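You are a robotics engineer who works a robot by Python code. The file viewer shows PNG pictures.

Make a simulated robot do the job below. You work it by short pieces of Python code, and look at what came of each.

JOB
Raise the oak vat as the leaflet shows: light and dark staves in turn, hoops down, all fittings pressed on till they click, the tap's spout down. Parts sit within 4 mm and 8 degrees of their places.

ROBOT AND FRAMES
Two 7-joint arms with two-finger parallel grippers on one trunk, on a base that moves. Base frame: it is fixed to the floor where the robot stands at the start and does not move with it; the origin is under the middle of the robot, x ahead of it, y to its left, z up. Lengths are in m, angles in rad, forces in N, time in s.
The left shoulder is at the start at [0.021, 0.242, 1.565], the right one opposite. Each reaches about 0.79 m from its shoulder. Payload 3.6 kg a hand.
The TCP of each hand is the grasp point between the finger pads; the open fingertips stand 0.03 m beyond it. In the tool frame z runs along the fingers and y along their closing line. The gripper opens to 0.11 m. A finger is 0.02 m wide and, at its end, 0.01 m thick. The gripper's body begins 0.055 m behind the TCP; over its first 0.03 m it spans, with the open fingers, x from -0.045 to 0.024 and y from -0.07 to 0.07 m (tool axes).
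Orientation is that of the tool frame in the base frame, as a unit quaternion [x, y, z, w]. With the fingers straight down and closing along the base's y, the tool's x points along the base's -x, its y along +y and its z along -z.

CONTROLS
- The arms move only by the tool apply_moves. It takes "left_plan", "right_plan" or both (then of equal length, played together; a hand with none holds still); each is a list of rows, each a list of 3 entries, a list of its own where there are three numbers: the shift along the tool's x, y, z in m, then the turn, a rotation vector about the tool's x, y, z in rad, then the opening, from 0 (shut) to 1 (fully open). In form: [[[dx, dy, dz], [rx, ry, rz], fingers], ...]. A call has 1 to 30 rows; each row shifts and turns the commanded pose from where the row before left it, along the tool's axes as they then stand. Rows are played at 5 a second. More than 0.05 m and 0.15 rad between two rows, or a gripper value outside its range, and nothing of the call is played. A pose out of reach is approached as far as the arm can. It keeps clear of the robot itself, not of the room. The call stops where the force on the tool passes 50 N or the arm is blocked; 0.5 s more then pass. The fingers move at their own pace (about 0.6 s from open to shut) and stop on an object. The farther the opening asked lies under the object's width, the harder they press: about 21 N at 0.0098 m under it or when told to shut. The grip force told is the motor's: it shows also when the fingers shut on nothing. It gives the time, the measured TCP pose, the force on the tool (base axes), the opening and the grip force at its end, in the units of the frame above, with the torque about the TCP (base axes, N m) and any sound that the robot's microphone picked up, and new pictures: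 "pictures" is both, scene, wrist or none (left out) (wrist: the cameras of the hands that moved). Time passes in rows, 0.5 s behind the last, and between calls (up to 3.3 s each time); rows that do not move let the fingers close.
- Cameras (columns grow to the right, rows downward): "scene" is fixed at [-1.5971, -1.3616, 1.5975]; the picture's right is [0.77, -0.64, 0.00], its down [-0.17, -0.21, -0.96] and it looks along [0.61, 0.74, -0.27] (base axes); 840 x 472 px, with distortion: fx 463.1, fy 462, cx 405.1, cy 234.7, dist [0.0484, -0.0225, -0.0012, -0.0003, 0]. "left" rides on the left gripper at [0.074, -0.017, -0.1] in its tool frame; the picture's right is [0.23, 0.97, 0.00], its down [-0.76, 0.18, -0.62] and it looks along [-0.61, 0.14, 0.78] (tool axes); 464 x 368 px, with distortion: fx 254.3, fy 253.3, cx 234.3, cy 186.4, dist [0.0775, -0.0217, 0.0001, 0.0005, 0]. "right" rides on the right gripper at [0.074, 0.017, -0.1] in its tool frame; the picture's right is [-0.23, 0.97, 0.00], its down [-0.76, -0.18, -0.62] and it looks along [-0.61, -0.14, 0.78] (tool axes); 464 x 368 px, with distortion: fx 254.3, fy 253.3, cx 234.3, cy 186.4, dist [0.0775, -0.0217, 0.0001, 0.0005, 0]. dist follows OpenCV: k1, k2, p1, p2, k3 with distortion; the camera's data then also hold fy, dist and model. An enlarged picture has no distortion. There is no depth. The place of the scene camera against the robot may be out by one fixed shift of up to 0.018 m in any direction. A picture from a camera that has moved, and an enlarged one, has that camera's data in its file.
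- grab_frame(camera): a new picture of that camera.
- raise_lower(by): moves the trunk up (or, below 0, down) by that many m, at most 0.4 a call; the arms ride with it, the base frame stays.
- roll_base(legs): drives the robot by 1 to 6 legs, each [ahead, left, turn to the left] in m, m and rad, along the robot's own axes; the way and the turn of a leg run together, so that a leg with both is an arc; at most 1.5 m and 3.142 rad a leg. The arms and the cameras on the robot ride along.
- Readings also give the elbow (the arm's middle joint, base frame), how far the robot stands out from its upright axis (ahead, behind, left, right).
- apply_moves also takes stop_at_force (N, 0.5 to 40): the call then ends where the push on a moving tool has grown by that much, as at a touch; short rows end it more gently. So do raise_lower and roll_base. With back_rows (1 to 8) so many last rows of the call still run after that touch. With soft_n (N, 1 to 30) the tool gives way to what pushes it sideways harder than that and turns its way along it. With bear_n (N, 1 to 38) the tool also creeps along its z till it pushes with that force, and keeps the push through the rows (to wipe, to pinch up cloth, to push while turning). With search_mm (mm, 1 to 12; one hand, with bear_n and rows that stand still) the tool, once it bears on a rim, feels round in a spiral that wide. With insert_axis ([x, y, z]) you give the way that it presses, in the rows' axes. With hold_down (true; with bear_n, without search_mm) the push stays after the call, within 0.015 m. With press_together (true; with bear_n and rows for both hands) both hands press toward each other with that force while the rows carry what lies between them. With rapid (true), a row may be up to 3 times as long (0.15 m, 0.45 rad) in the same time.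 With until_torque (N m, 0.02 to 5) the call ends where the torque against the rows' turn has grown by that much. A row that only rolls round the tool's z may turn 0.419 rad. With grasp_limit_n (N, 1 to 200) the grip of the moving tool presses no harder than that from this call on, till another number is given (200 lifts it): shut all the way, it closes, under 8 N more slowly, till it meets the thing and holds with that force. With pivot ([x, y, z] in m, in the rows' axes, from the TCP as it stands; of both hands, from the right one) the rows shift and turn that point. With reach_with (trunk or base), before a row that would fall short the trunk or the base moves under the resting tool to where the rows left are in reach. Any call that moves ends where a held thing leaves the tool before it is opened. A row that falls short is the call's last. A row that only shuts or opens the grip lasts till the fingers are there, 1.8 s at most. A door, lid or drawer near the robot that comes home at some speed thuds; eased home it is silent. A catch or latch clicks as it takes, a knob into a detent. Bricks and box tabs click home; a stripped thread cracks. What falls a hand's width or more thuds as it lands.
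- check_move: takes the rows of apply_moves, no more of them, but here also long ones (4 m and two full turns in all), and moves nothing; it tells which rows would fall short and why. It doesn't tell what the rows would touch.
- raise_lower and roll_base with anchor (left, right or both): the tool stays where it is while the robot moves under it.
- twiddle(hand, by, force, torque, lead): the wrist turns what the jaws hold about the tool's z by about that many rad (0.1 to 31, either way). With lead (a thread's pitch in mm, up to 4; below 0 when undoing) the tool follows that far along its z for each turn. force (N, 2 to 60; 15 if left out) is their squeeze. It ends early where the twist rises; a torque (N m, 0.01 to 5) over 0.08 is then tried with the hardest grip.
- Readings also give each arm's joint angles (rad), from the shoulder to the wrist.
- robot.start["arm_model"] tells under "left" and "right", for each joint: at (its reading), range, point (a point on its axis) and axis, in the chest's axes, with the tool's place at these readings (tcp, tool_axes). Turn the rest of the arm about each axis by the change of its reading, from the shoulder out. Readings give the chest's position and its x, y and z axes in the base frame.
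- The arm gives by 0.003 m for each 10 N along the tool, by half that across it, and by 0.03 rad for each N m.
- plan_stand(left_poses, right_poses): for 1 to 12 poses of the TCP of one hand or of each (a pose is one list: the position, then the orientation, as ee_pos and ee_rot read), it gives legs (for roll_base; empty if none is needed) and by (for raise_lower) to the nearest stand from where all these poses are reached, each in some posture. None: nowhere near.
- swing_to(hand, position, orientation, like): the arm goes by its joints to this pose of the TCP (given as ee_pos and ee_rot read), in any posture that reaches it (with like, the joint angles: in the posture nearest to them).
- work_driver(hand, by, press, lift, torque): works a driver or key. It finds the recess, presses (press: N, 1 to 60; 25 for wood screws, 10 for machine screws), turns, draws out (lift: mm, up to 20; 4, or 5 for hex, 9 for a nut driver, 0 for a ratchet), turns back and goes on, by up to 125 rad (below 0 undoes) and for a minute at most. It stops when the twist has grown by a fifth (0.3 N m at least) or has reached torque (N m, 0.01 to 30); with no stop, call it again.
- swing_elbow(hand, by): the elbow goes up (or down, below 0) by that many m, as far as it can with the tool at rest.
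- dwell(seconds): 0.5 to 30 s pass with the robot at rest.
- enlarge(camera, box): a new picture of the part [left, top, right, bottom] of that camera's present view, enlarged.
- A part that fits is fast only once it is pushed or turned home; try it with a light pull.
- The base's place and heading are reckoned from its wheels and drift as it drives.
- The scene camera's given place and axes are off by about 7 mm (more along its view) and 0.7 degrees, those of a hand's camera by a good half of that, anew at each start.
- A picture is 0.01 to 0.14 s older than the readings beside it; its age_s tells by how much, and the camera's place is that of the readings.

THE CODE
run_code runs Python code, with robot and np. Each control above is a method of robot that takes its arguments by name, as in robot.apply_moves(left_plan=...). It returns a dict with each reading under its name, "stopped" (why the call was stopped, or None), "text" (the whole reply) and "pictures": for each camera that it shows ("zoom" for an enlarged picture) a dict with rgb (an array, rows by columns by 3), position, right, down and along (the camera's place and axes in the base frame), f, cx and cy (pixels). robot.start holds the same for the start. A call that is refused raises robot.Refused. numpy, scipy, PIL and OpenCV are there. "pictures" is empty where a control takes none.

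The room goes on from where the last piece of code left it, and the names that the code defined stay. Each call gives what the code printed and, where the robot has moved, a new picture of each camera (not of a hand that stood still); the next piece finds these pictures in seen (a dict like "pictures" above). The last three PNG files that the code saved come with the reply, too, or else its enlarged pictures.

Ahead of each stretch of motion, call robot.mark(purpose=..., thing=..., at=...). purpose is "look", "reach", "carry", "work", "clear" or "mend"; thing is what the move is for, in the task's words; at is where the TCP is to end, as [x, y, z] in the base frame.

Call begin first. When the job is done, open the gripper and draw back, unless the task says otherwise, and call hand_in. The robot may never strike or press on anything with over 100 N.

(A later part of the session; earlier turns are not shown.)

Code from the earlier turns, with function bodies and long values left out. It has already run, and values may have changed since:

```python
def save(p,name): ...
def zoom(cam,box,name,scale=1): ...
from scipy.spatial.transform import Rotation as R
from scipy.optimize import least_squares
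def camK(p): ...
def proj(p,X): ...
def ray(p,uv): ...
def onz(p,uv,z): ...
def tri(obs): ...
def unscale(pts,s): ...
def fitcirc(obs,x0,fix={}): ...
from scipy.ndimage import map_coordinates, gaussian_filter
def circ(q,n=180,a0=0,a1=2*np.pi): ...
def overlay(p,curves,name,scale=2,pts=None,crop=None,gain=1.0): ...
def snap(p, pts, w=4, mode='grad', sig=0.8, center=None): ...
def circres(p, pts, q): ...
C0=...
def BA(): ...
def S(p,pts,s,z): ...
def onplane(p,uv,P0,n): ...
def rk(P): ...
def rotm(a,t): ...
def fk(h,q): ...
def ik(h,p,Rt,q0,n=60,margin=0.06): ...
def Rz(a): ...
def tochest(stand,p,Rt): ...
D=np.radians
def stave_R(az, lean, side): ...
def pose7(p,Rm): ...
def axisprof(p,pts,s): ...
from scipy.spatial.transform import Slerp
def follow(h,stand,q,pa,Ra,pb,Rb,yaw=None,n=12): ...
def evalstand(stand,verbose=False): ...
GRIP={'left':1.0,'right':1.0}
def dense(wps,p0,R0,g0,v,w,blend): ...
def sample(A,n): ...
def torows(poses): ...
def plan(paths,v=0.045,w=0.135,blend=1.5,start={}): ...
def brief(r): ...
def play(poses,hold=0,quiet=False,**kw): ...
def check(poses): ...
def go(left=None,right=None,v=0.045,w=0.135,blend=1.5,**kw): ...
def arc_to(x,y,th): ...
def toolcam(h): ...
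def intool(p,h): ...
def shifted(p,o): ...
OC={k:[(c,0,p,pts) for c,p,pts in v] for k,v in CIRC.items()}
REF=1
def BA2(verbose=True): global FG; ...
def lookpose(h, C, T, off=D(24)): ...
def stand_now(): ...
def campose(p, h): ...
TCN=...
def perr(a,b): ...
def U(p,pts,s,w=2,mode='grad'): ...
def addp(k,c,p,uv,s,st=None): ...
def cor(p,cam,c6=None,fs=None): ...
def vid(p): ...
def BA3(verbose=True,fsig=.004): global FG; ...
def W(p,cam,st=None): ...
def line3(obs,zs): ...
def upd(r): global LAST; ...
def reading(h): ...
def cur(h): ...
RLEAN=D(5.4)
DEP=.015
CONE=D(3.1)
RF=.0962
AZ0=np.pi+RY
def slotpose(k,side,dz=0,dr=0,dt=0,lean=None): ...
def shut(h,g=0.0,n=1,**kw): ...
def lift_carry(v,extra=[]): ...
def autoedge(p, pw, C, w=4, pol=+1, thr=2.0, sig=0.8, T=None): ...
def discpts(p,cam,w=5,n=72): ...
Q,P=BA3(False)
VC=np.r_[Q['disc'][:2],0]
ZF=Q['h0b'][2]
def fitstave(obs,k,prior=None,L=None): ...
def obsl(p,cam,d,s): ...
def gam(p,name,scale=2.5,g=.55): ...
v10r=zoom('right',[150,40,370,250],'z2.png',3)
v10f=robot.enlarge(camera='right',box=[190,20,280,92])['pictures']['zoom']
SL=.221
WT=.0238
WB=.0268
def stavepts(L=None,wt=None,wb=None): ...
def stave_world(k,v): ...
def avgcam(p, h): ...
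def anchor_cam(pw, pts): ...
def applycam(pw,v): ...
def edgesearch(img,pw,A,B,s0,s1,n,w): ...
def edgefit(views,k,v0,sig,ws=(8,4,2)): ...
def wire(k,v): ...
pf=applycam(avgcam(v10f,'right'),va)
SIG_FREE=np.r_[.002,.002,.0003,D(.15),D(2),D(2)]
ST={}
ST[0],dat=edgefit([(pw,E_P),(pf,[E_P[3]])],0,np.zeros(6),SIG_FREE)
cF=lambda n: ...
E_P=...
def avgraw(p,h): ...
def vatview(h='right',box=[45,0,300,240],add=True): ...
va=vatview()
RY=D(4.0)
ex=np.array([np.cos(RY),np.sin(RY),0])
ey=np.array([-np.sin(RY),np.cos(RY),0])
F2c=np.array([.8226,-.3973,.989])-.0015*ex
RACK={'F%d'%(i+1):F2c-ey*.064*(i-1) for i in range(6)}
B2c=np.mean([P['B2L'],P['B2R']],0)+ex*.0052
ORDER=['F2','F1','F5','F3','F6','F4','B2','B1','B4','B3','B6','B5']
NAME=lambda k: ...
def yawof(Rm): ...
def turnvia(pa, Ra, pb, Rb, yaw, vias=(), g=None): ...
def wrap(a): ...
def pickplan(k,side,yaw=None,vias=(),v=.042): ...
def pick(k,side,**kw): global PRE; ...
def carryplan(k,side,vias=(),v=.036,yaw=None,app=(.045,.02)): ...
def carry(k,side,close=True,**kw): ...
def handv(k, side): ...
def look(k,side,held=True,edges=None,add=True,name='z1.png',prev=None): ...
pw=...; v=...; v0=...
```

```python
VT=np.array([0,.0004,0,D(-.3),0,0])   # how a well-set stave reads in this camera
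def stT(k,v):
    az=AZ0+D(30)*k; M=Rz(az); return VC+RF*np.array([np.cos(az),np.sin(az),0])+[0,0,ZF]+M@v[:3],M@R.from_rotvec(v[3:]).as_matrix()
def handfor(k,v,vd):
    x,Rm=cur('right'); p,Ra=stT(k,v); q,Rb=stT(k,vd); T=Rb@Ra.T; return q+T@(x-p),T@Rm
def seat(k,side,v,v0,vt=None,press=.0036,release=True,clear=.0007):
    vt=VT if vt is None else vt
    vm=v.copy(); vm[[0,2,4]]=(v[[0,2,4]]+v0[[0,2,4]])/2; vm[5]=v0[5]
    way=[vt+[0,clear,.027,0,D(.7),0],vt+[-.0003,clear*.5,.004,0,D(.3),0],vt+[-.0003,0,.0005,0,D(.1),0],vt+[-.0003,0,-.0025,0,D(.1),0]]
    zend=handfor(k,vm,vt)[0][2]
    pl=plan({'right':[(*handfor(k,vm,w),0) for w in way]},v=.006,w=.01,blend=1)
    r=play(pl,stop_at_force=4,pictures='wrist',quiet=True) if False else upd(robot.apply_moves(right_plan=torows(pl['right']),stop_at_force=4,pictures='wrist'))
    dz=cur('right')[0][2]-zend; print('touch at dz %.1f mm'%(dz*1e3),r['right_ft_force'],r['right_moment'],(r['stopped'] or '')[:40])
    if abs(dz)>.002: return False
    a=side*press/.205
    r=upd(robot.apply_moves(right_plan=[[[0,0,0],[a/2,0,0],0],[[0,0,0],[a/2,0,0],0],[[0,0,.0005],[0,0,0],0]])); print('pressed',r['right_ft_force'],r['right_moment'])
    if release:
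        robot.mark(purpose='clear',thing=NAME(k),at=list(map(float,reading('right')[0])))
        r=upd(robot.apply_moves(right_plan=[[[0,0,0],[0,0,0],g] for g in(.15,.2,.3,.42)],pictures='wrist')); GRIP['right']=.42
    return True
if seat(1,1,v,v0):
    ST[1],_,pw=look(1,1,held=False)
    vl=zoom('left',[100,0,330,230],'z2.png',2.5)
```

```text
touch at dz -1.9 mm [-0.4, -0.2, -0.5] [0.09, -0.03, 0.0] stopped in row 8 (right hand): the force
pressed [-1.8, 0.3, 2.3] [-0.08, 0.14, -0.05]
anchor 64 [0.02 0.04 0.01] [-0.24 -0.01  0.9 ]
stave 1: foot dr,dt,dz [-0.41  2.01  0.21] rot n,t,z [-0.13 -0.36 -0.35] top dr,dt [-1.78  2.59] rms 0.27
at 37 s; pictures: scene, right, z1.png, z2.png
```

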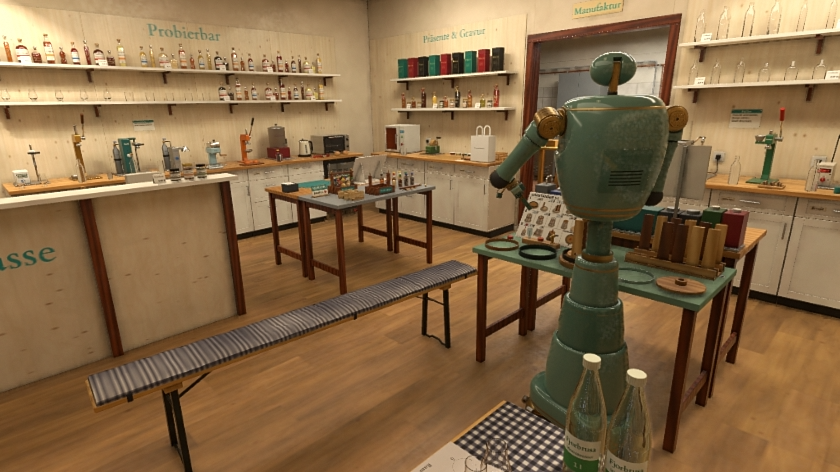

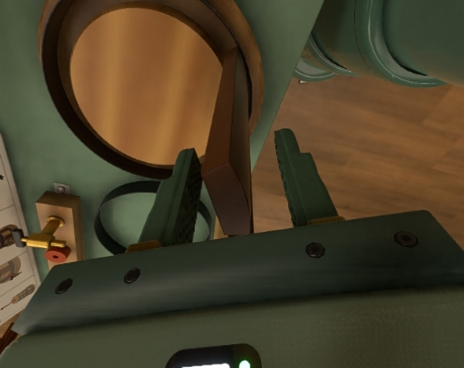

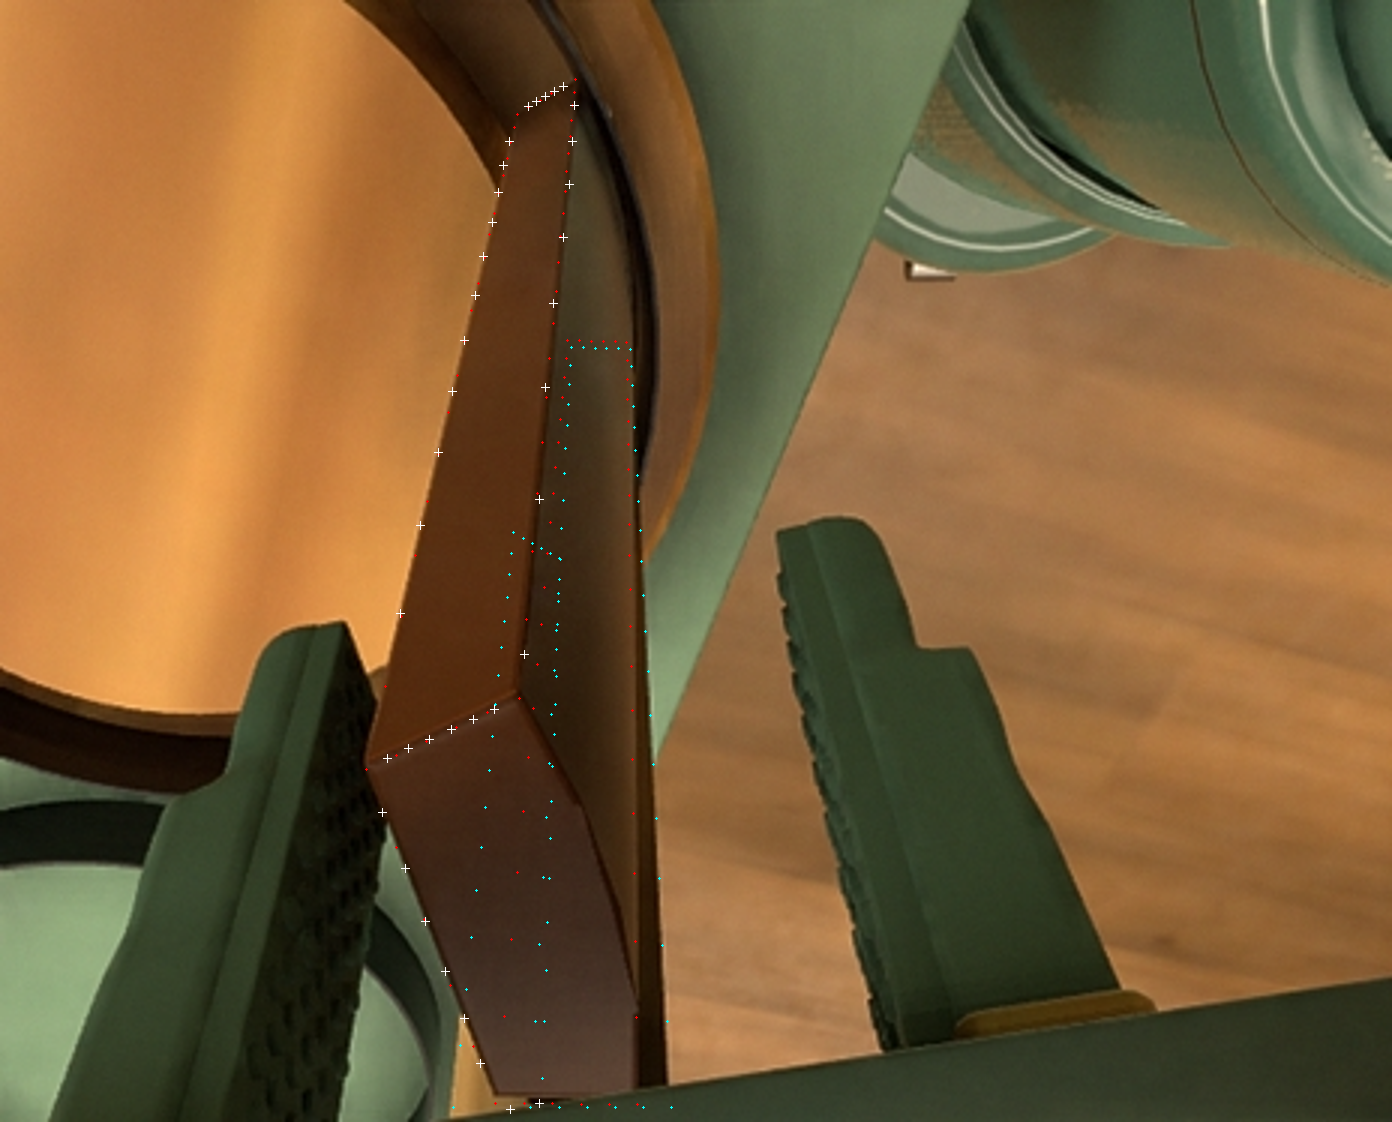

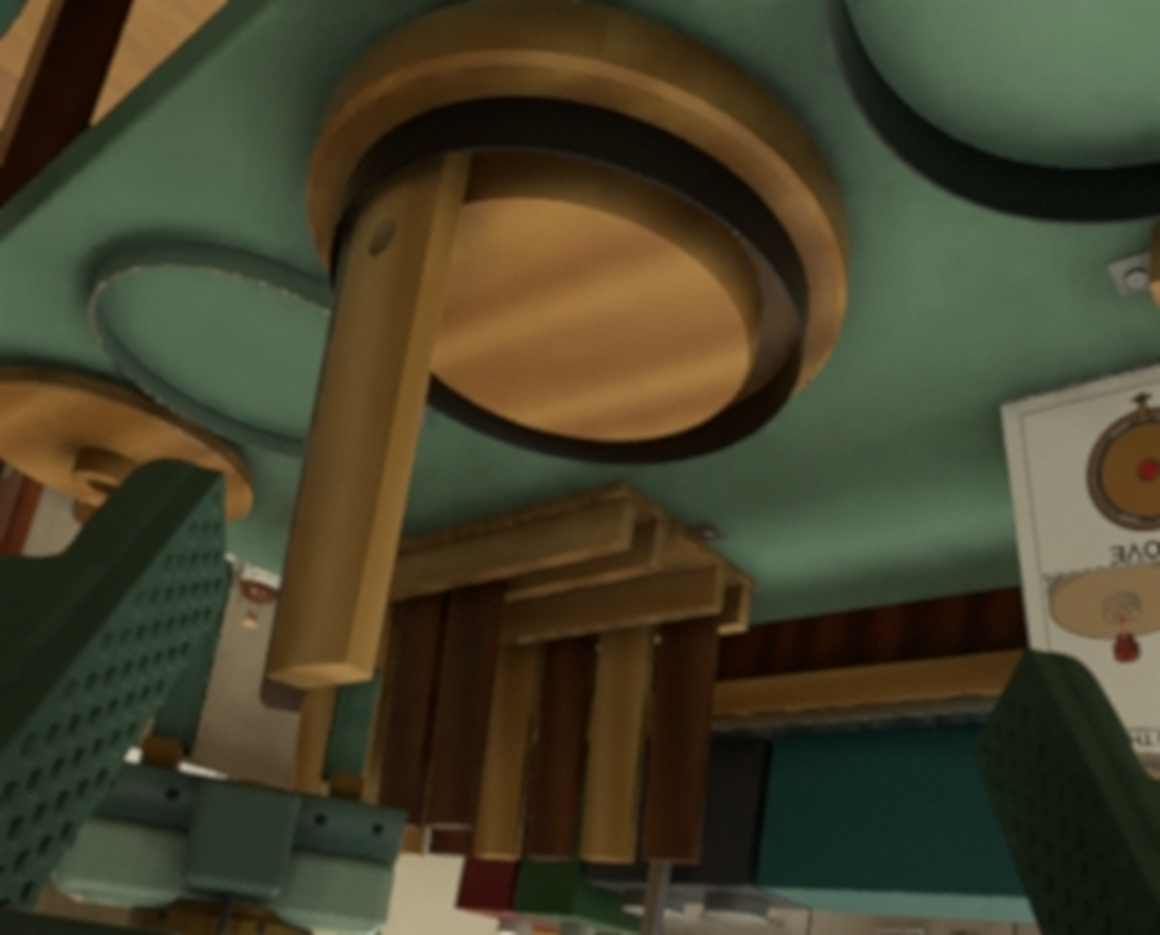

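```python
j=robot.enlarge(camera='right',box=[205,205,275,250])['pictures']['zoom']; gam(j,'z1.png',2.5,.5)
f=robot.enlarge(camera='right',box=[190,20,280,92])['pictures']['zoom']; gam(f,'z2.png',2.5,.5)
print(handv(1,1)*1e3)
```

```text
[-2.4623  3.3379 -2.7442  5.0159 21.2597 -0.6862]
at 37 s; pictures: z1.png, z2.png
```

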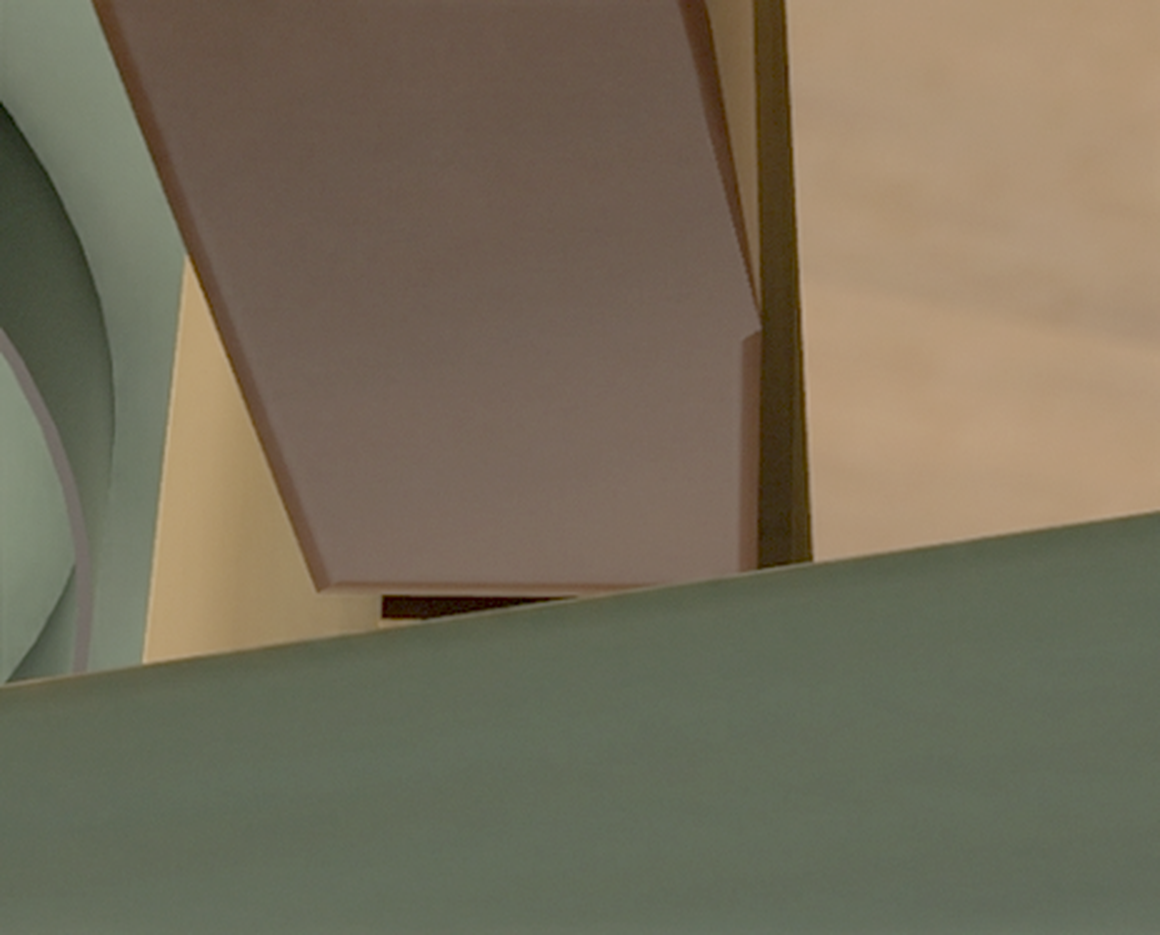

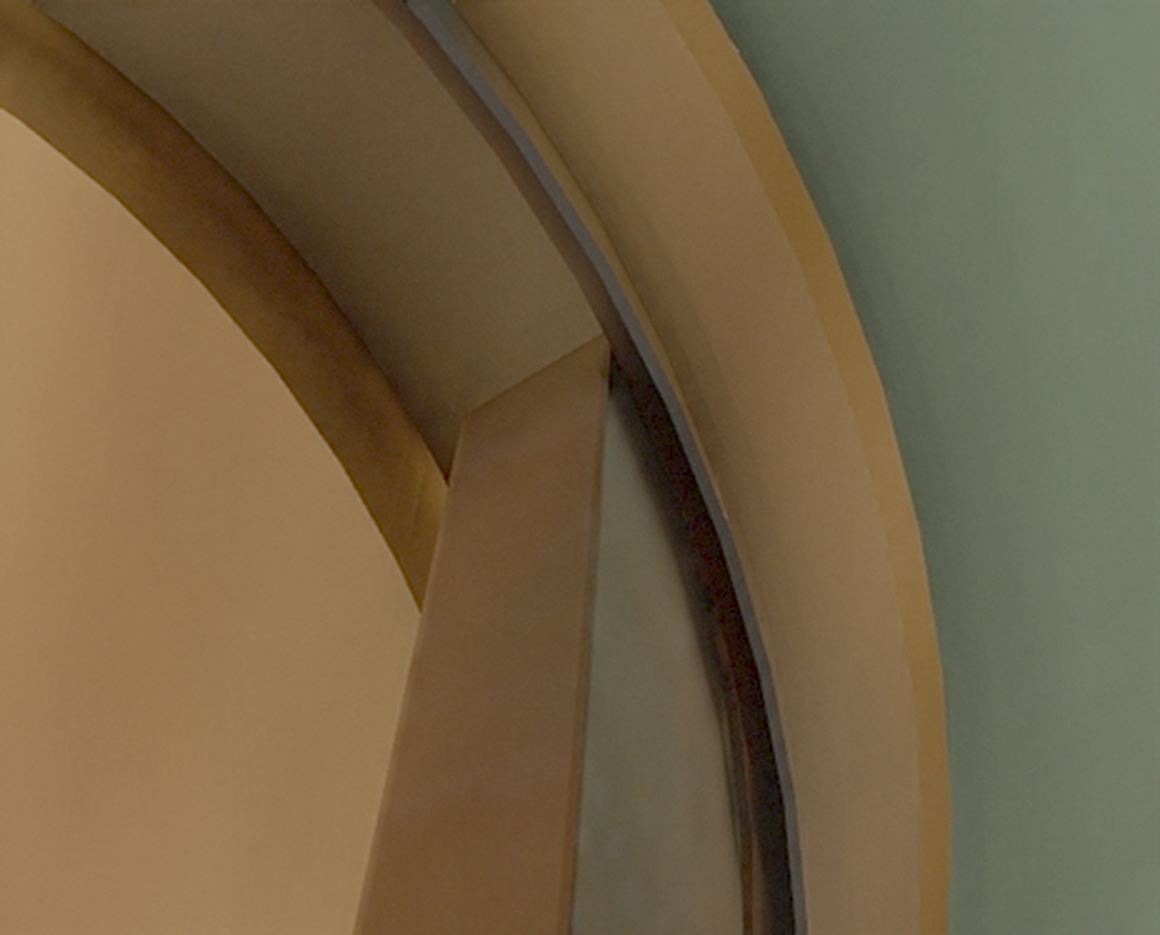

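```python
def carryplan(k,side,vias=(),v=.036,yaw=None,app=(.045,.02)):
    x,Rm=PRE; a=x-Rm[:,2]*.078; ln=CONE-D(.7)
    ph,Rh=slotpose(k,side,dz=.032,dr=.001,dt=.003,lean=ln); pm,_=slotpose(k,side,dz=.052,dr=.002,dt=.003,lean=ln); pa,_=slotpose(k,side,dz=.06,dr=app[0],dt=app[1],lean=ln)
    yaw=wrap(yawof(Rh)-yawof(Rm)) if yaw is None else yaw
    GRIP['right']=0
    pl=plan({'right':[(a,Rm,0)]+turnvia(a,Rm,pa,Rh,yaw,vias,0)+[(pm,Rh,0)]},v=v,start={'right':PRE})
    pl['right']+=[(pm+(ph-pm)*s,Rh,0.) for s in(.4,.75,1)]
    return pl
def aim(k):
    pv=ST[k-1]; ptop=pv[1]-pv[3]*SL; pdr=pv[0]+pv[4]*SL
    top=max(.0015,ptop-.0006-.27*min(pdr,0)); foot=max(.0004,pv[1]-.0014)
    return np.array([0,foot,0,-(top-foot)/SL,0,0])
def seat(k,side,v,v0,vt=None,press=.0045,release=True,clear=.001):
    vt=aim(k) if vt is None else vt; print('aim',vt[1]*1e3,np.degrees(vt[3]))
    vm=v.copy(); vm[[0,2,4]]=(v[[0,2,4]]+v0[[0,2,4]])/2; vm[5]=v0[5]
    way=[vt+[0,clear,.026,0,D(.6),0],vt+[-.0003,clear*.4,.005,0,D(.2),0],vt+[-.0003,0,.0005,0,0,0],vt+[-.0003,0,-.0035,0,0,0]]
    zend=handfor(k,vm,vt)[0][2]
    pl=plan({'right':[(*handfor(k,vm,w),0) for w in way]},v=.006,w=.01,blend=1)
    r=upd(robot.apply_moves(right_plan=torows(pl['right']),stop_at_force=4,pictures='wrist'))
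    dz=cur('right')[0][2]-zend; hv=handv(k,side)+(vm-v0); print('touch at dz %.1f mm'%(dz*1e3),r['right_ft_force'],r['right_moment'],(r['stopped'] or '')[:40],'now',(hv[:3]*1e3).round(1),np.degrees(hv[3:]).round(2))
    if not -.0036<dz<.002: return False
    a=side*press/.205; e=float(np.clip(vt[1]-hv[1],-.002,.001)); e=e if abs(e)>.0005 else 0; b=side*e/.205
    r=upd(robot.apply_moves(right_plan=[[[0,0,0],[a/2,b/2,0],0],[[0,0,0],[a/2,b/2,0],0],[[0,0,.0005],[0,0,0],0]])); print('pressed',e,r['right_ft_force'],r['right_moment'])
    if release:
        robot.mark(purpose='clear',thing=NAME(k),at=list(map(float,reading('right')[0])))
        r=upd(robot.apply_moves(right_plan=[[[0,0,0],[0,0,0],g] for g in(.15,.2,.3,.42)],pictures='wrist')); GRIP['right']=.42
    return True
if pick(2,1):
    zoom('right',[150,40,370,250],'z1.png',2)
```

```text
every row is in reach
t=41.3 stopped=None
 left p=[0.3656 0.0488 1.0855] F=[0.8, -0.1, 0.9] M=[-0.04, -0.04, 0.0] w=0.1097 gf=0.1 q=[ 0.38  0.57 -0.46  1.45  1.84 -1.74 -0.86]
 right p=[ 0.8319 -0.5892  0.9713] F=[-0.1, -0.1, 1.0] M=[0.03, 0.0, 0.01] w=0.0466 gf=0.0 q=[0.1  0.2  0.97 1.32 2.51 2.   0.74] 
 right joints allow a turn about the tool's z of: [2.618, -4.014]
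 err right [-1.1 -1.4 -2.4] mm [ 0.24  0.13 -0.12] deg; rows 17
at 41 s; pictures: scene, right, z1.png
```

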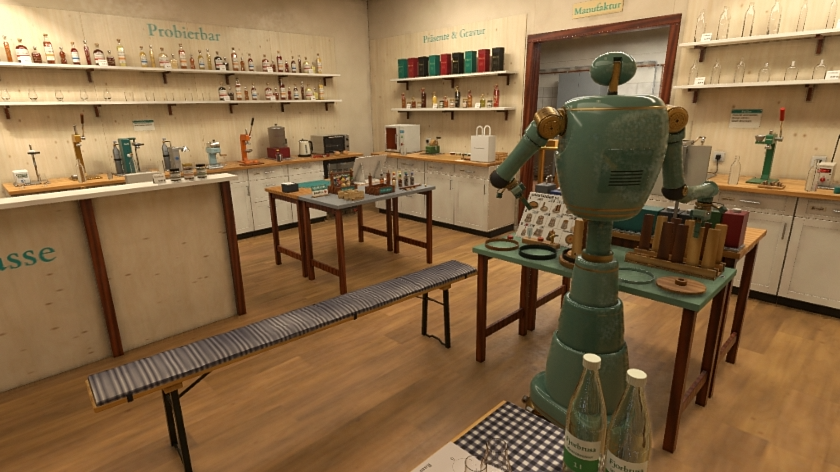

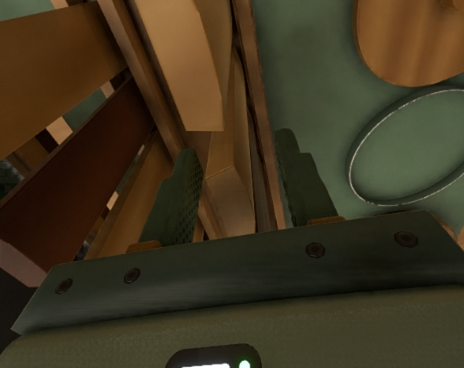

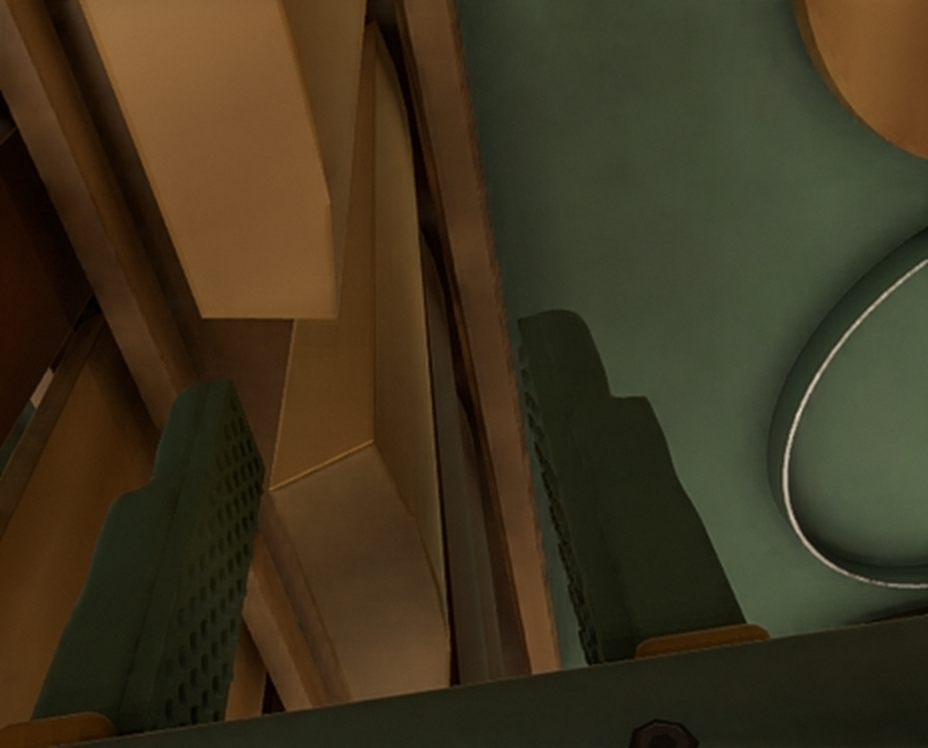

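```python
INH=[np.zeros(3),np.eye(3)]   # ideal grip pose, seen from the real tool
def setinh(k,side):
    x,Rm=PRE; Rp=stave_R(np.pi+RY,RLEAN,side); pg=RACK[ORDER[k]]+Rp[:,2]*DEP
    d=Rm.T@(pg-x); rv=R.from_matrix(Rm.T@Rp).as_rotvec(); INH[0]=d*[1,0,1]; INH[1]=R.from_rotvec(rv*[0,1,0]).as_matrix(); print('in hand',(d*1e3).round(1),np.degrees(rv).round(2))
slot0=slotpose if 'slot0' not in globals() else slot0
def slotpose(k,side,**kw):
    p,Rm=slot0(k,side,**kw); Rt=Rm@INH[1].T; return p-Rt@INH[0],Rt
def handv(k,side):
    x,Rm=cur('right'); x=x+Rm@INH[0]; Rm=Rm@INH[1]; az=AZ0+D(30)*k; M=Rz(az); p0,R0=slot0(k,side)
    foot=x+Rm[:,2]*(SL/np.cos(CONE)-DEP); f0=VC+RF*np.array([np.cos(az),np.sin(az),0])+[0,0,ZF]
    return np.r_[M.T@(foot-f0),R.from_matrix(M.T@Rm@R0.T@M).as_rotvec()]
setinh(2,1)
if carry(2,1):
    v,v0,pw=look(2,1)
```

```text
in hand [-1.3 -0.9 -2.4] [ 0.11  0.26 -0.1 ]
every row is in reach
width 0.0162 [1.0, 0.6, 0.0] [0.02, 0.01, 0.04]
t=46.2 stopped=None
 left p=[0.3653 0.0489 1.0855] F=[-0.5, -0.1, -0.4] M=[0.0, -0.01, 0.03] w=0.1097 gf=0.0 q=[ 0.38  0.57 -0.46  1.45  1.84 -1.74 -0.86]
 right p=[ 0.5366 -0.2639  1.0292] F=[-0.4, -0.2, -1.6] M=[0.0, 0.01, 0.0] w=0.0167 gf=21.0 q=[-0.1  -0.06 -0.36  1.87  2.21  2.31  0.83] 
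 right joints allow a turn about the tool's z of: [0.0, -4.538]
 err right [-0.7  0.6  0.6] mm [-0.1  -0.1   0.03] deg; rows 21
anchor 72 [-0.07  0.03  0.  ] [-0.   -0.3   0.13]
by hand:   [ 0.93  2.55 32.61] [0.13 0.66 0.03]
stave 2: foot dr,dt,dz [ 0.6   2.83 33.38] rot n,t,z [-0.07  0.8  -0.1 ] top dr,dt [3.69 3.13] rms 0.29
at 46 s; pictures: scene, right, z1.png
```

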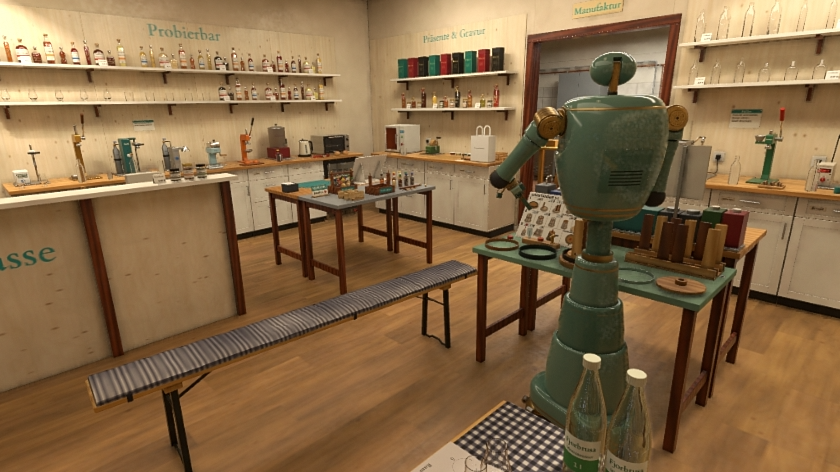

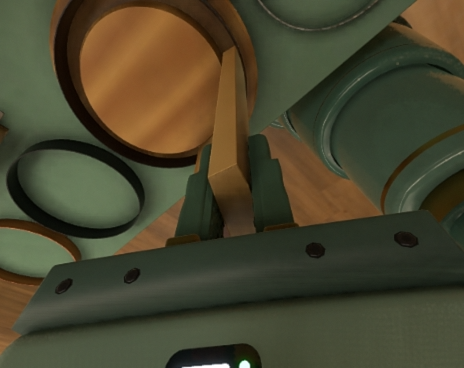

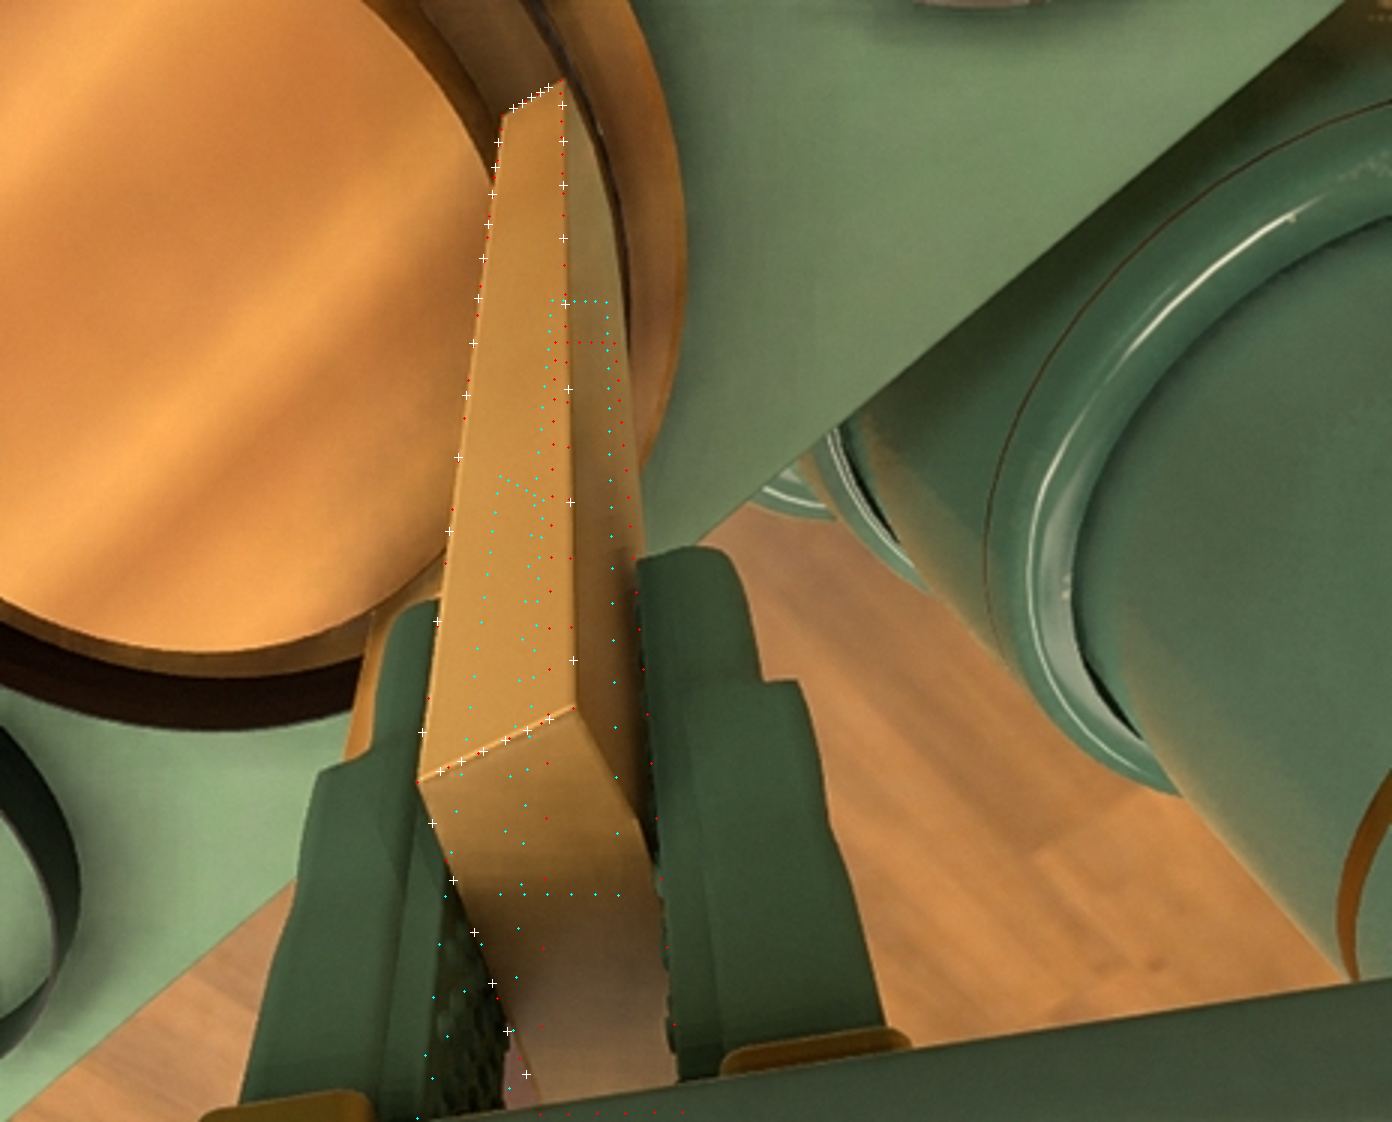

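```python
if seat(2,1,v,v0):
    ST[2],_,pw=look(2,1,held=False)
    vl=zoom('left',[100,0,330,230],'z2.png',2.5)
```

```text
aim 0.6093596557977755 -0.46383007333746684
touch at dz -1.1 mm [0.6, -0.7, -1.7] [-0.07, 0.01, 0.01] stopped in row 8 (right hand): the force now [-0.9 -0.  -1. ] [-0.59 -0.19 -0.06]
pressed 0.0006363990948300095 [-1.6, -2.3, 1.8] [-0.34, 0.31, -0.03]
anchor 67 [ 0.01  0.05 -0.  ] [-0.06  0.47  0.4 ]
stave 2: foot dr,dt,dz [-1.16  0.1   0.03] rot n,t,z [-0.3   0.36 -0.03] top dr,dt [0.22 1.27] rms 0.29
at 51 s; pictures: scene, right, z1.png, z2.png
```

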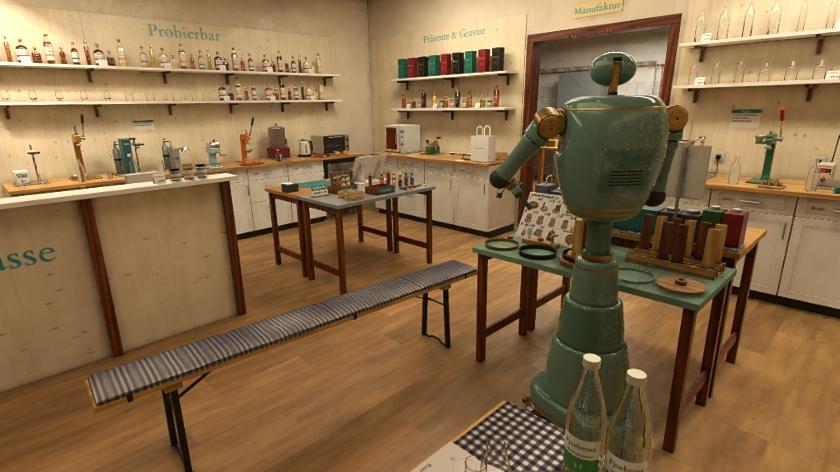

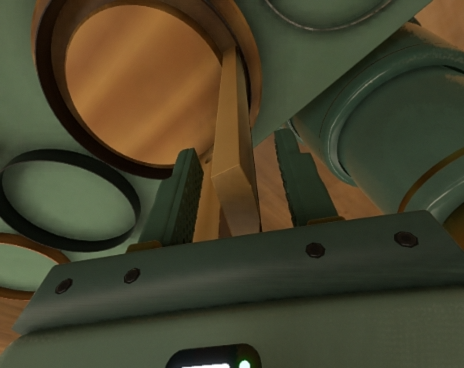

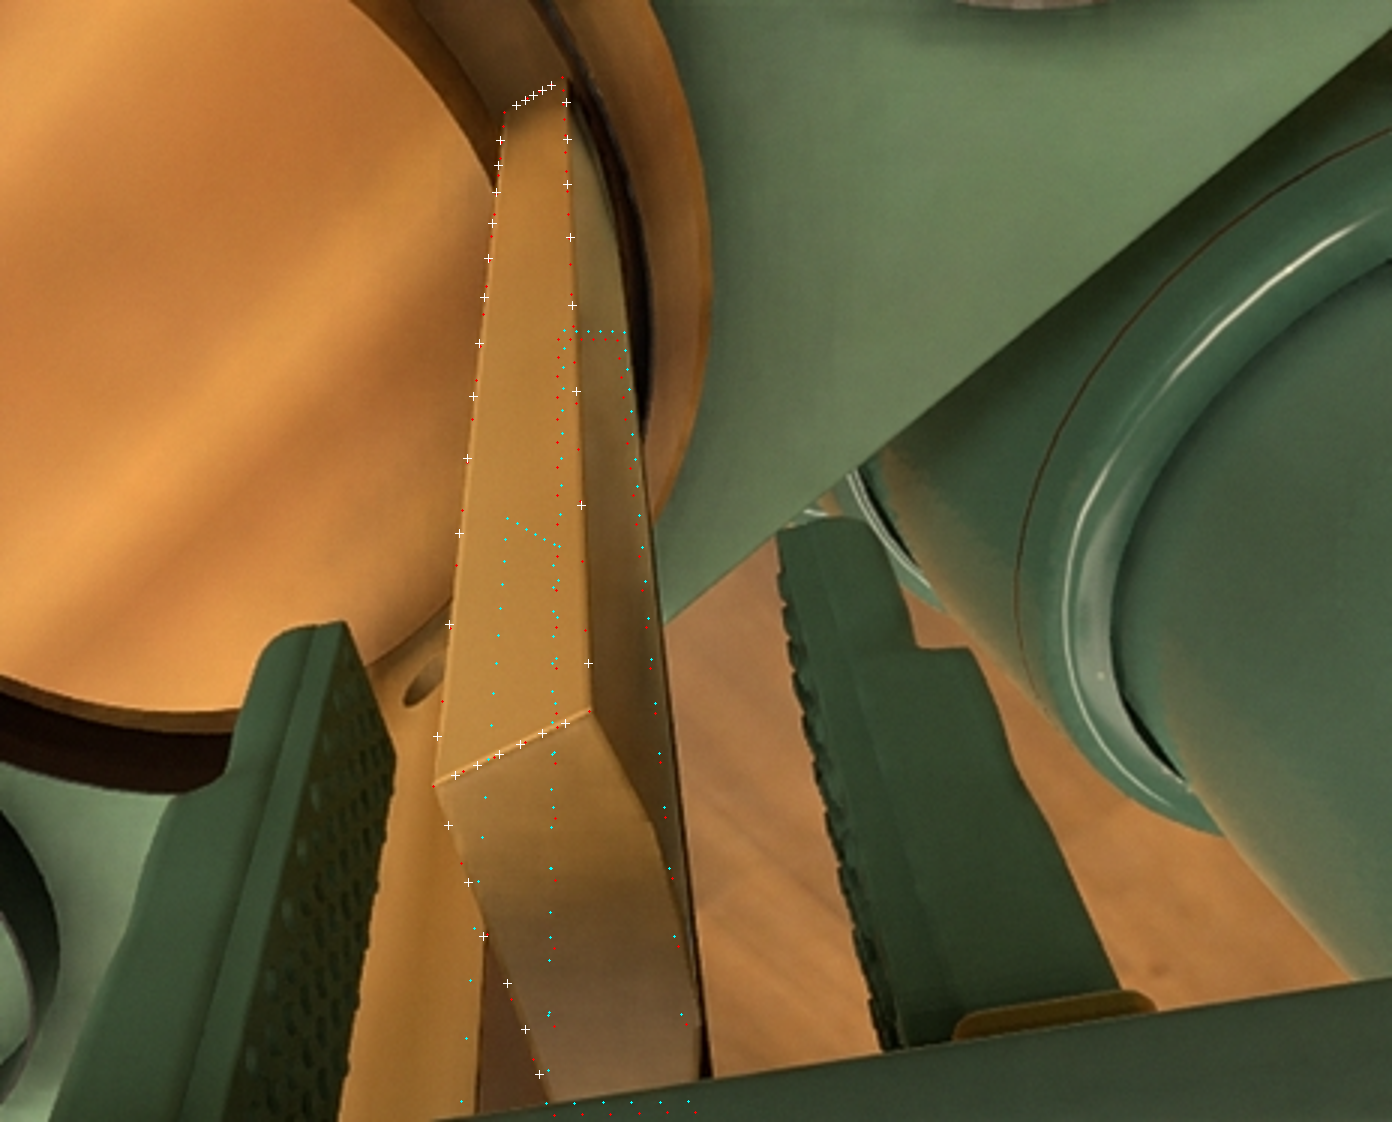

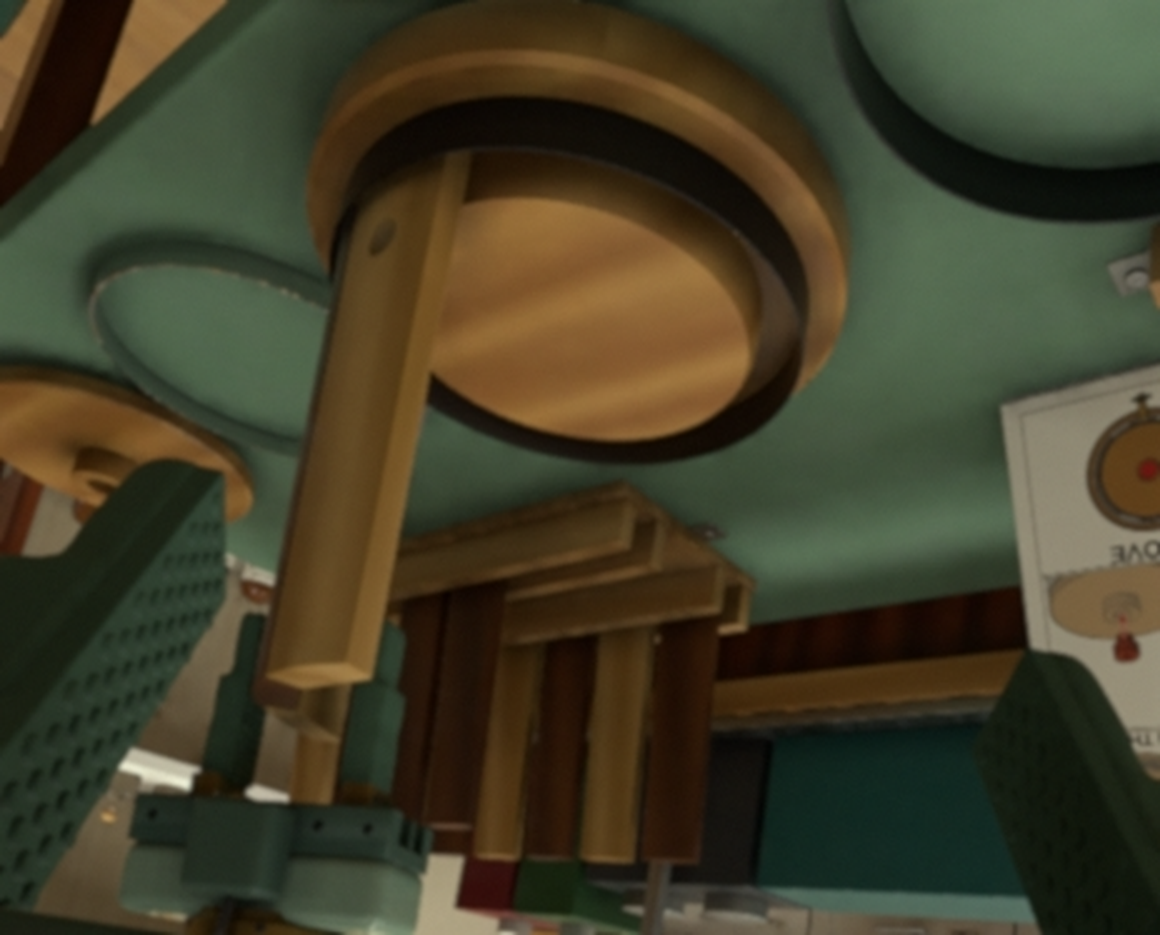

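```python
def sane(v,v0): return abs(v[1]-.003)<.004 and abs(v[0])<.005 and .026<v[2]<.04 and np.abs(v-v0)[:3].max()<.003
def stave(k,side,pk={},ck={},edges=None):
    global v,v0,pw
    if not pick(k,side,**pk): return False
    setinh(k,side)
    if not carry(k,side,**ck): return False
    v,v0,pw=look(k,side,edges=edges,name='z1.png')
    if not sane(v,v0): print('not sane'); return False
    if not seat(k,side,v,v0): return False
    ST[k],_,pw=look(k,side,held=False,edges=edges,name='z2.png')
    zoom('left',[100,0,330,230],'z3.png',2.5); return True
print(stave(3,1))
```

```text
every row is in reach
t=55.4 stopped=None
 left p=[0.3655 0.0489 1.0855] F=[-0.1, -0.3, 0.3] M=[-0.01, 0.03, -0.02] w=0.1097 gf=0.0 q=[ 0.38  0.57 -0.46  1.45  1.84 -1.74 -0.85]
 right p=[ 0.8253 -0.4613  0.9707] F=[-0.7, -1.2, -0.9] M=[0.01, 0.0, 0.0] w=0.0465 gf=0.1 q=[0.17 0.12 0.67 1.34 2.5  1.99 1.05] 
 right joints allow a turn about the tool's z of: [2.269, -4.363]
 err right [ 0.6  0.7 -2.8] mm [ 0.81 -0.63  0.08] deg; rows 14
in hand [ 0.7  0.9 -2.7] [-0.68  0.76  0.16]
every row is in reach
width 0.0164 [-1.3, 0.1, 1.6] [0.0, 0.43, 0.0]
t=60.5 stopped=None
 left p=[0.3655 0.049  1.0855] F=[-0.4, -0.3, 0.5] M=[-0.01, 0.0, 0.02] w=0.1097 gf=0.1 q=[ 0.38  0.57 -0.46  1.45  1.84 -1.74 -0.85]
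 right p=[ 0.5816 -0.2713  1.0288] F=[-0.2, 0.5, -1.2] M=[0.0, -0.01, -0.02] w=0.0163 gf=21.4 q=[-0.    0.13 -0.4   1.84  2.4   2.31  0.39] 
 right joints allow a turn about the tool's z of: [0.698, -3.84]
 err right [ 0.5 -0.2  0.5] mm [-0.31 -0.02  0.14] deg; rows 21
anchor 70 [-0.    0.05 -0.  ] [-0.17  0.19  0.56]
by hand:   [ 2.32  3.51 32.57] [-0.    0.39  0.14]
stave 3: foot dr,dt,dz [ 1.55  2.45 32.57] rot n,t,z [ 0.19  0.4  -0.72] top dr,dt [3.09 1.87] rms 0.47
aim 0.4 -0.28518261296104325
touch at dz -1.1 mm [-0.8, -0.9, -1.4] [-0.15, -0.01, 0.02] stopped in row 8 (right hand): the force now [-0.8 -0.4 -1.1] [-0.2   0.11  0.09]
pressed 0.0008236641217777834 [0.0, -3.0, 1.6] [-0.62, 0.1, -0.02]
anchor 62 [-0.05 -0.01 -0.  ] [ 0.23 -0.06  0.04]
stave 3: foot dr,dt,dz [-0.51  1.33  0.1 ] rot n,t,z [-0.    0.33  0.19] top dr,dt [0.76 1.3 ] rms 0.27
True
at 66 s; pictures: scene, right, z1.png, z2.png, z3.png
```

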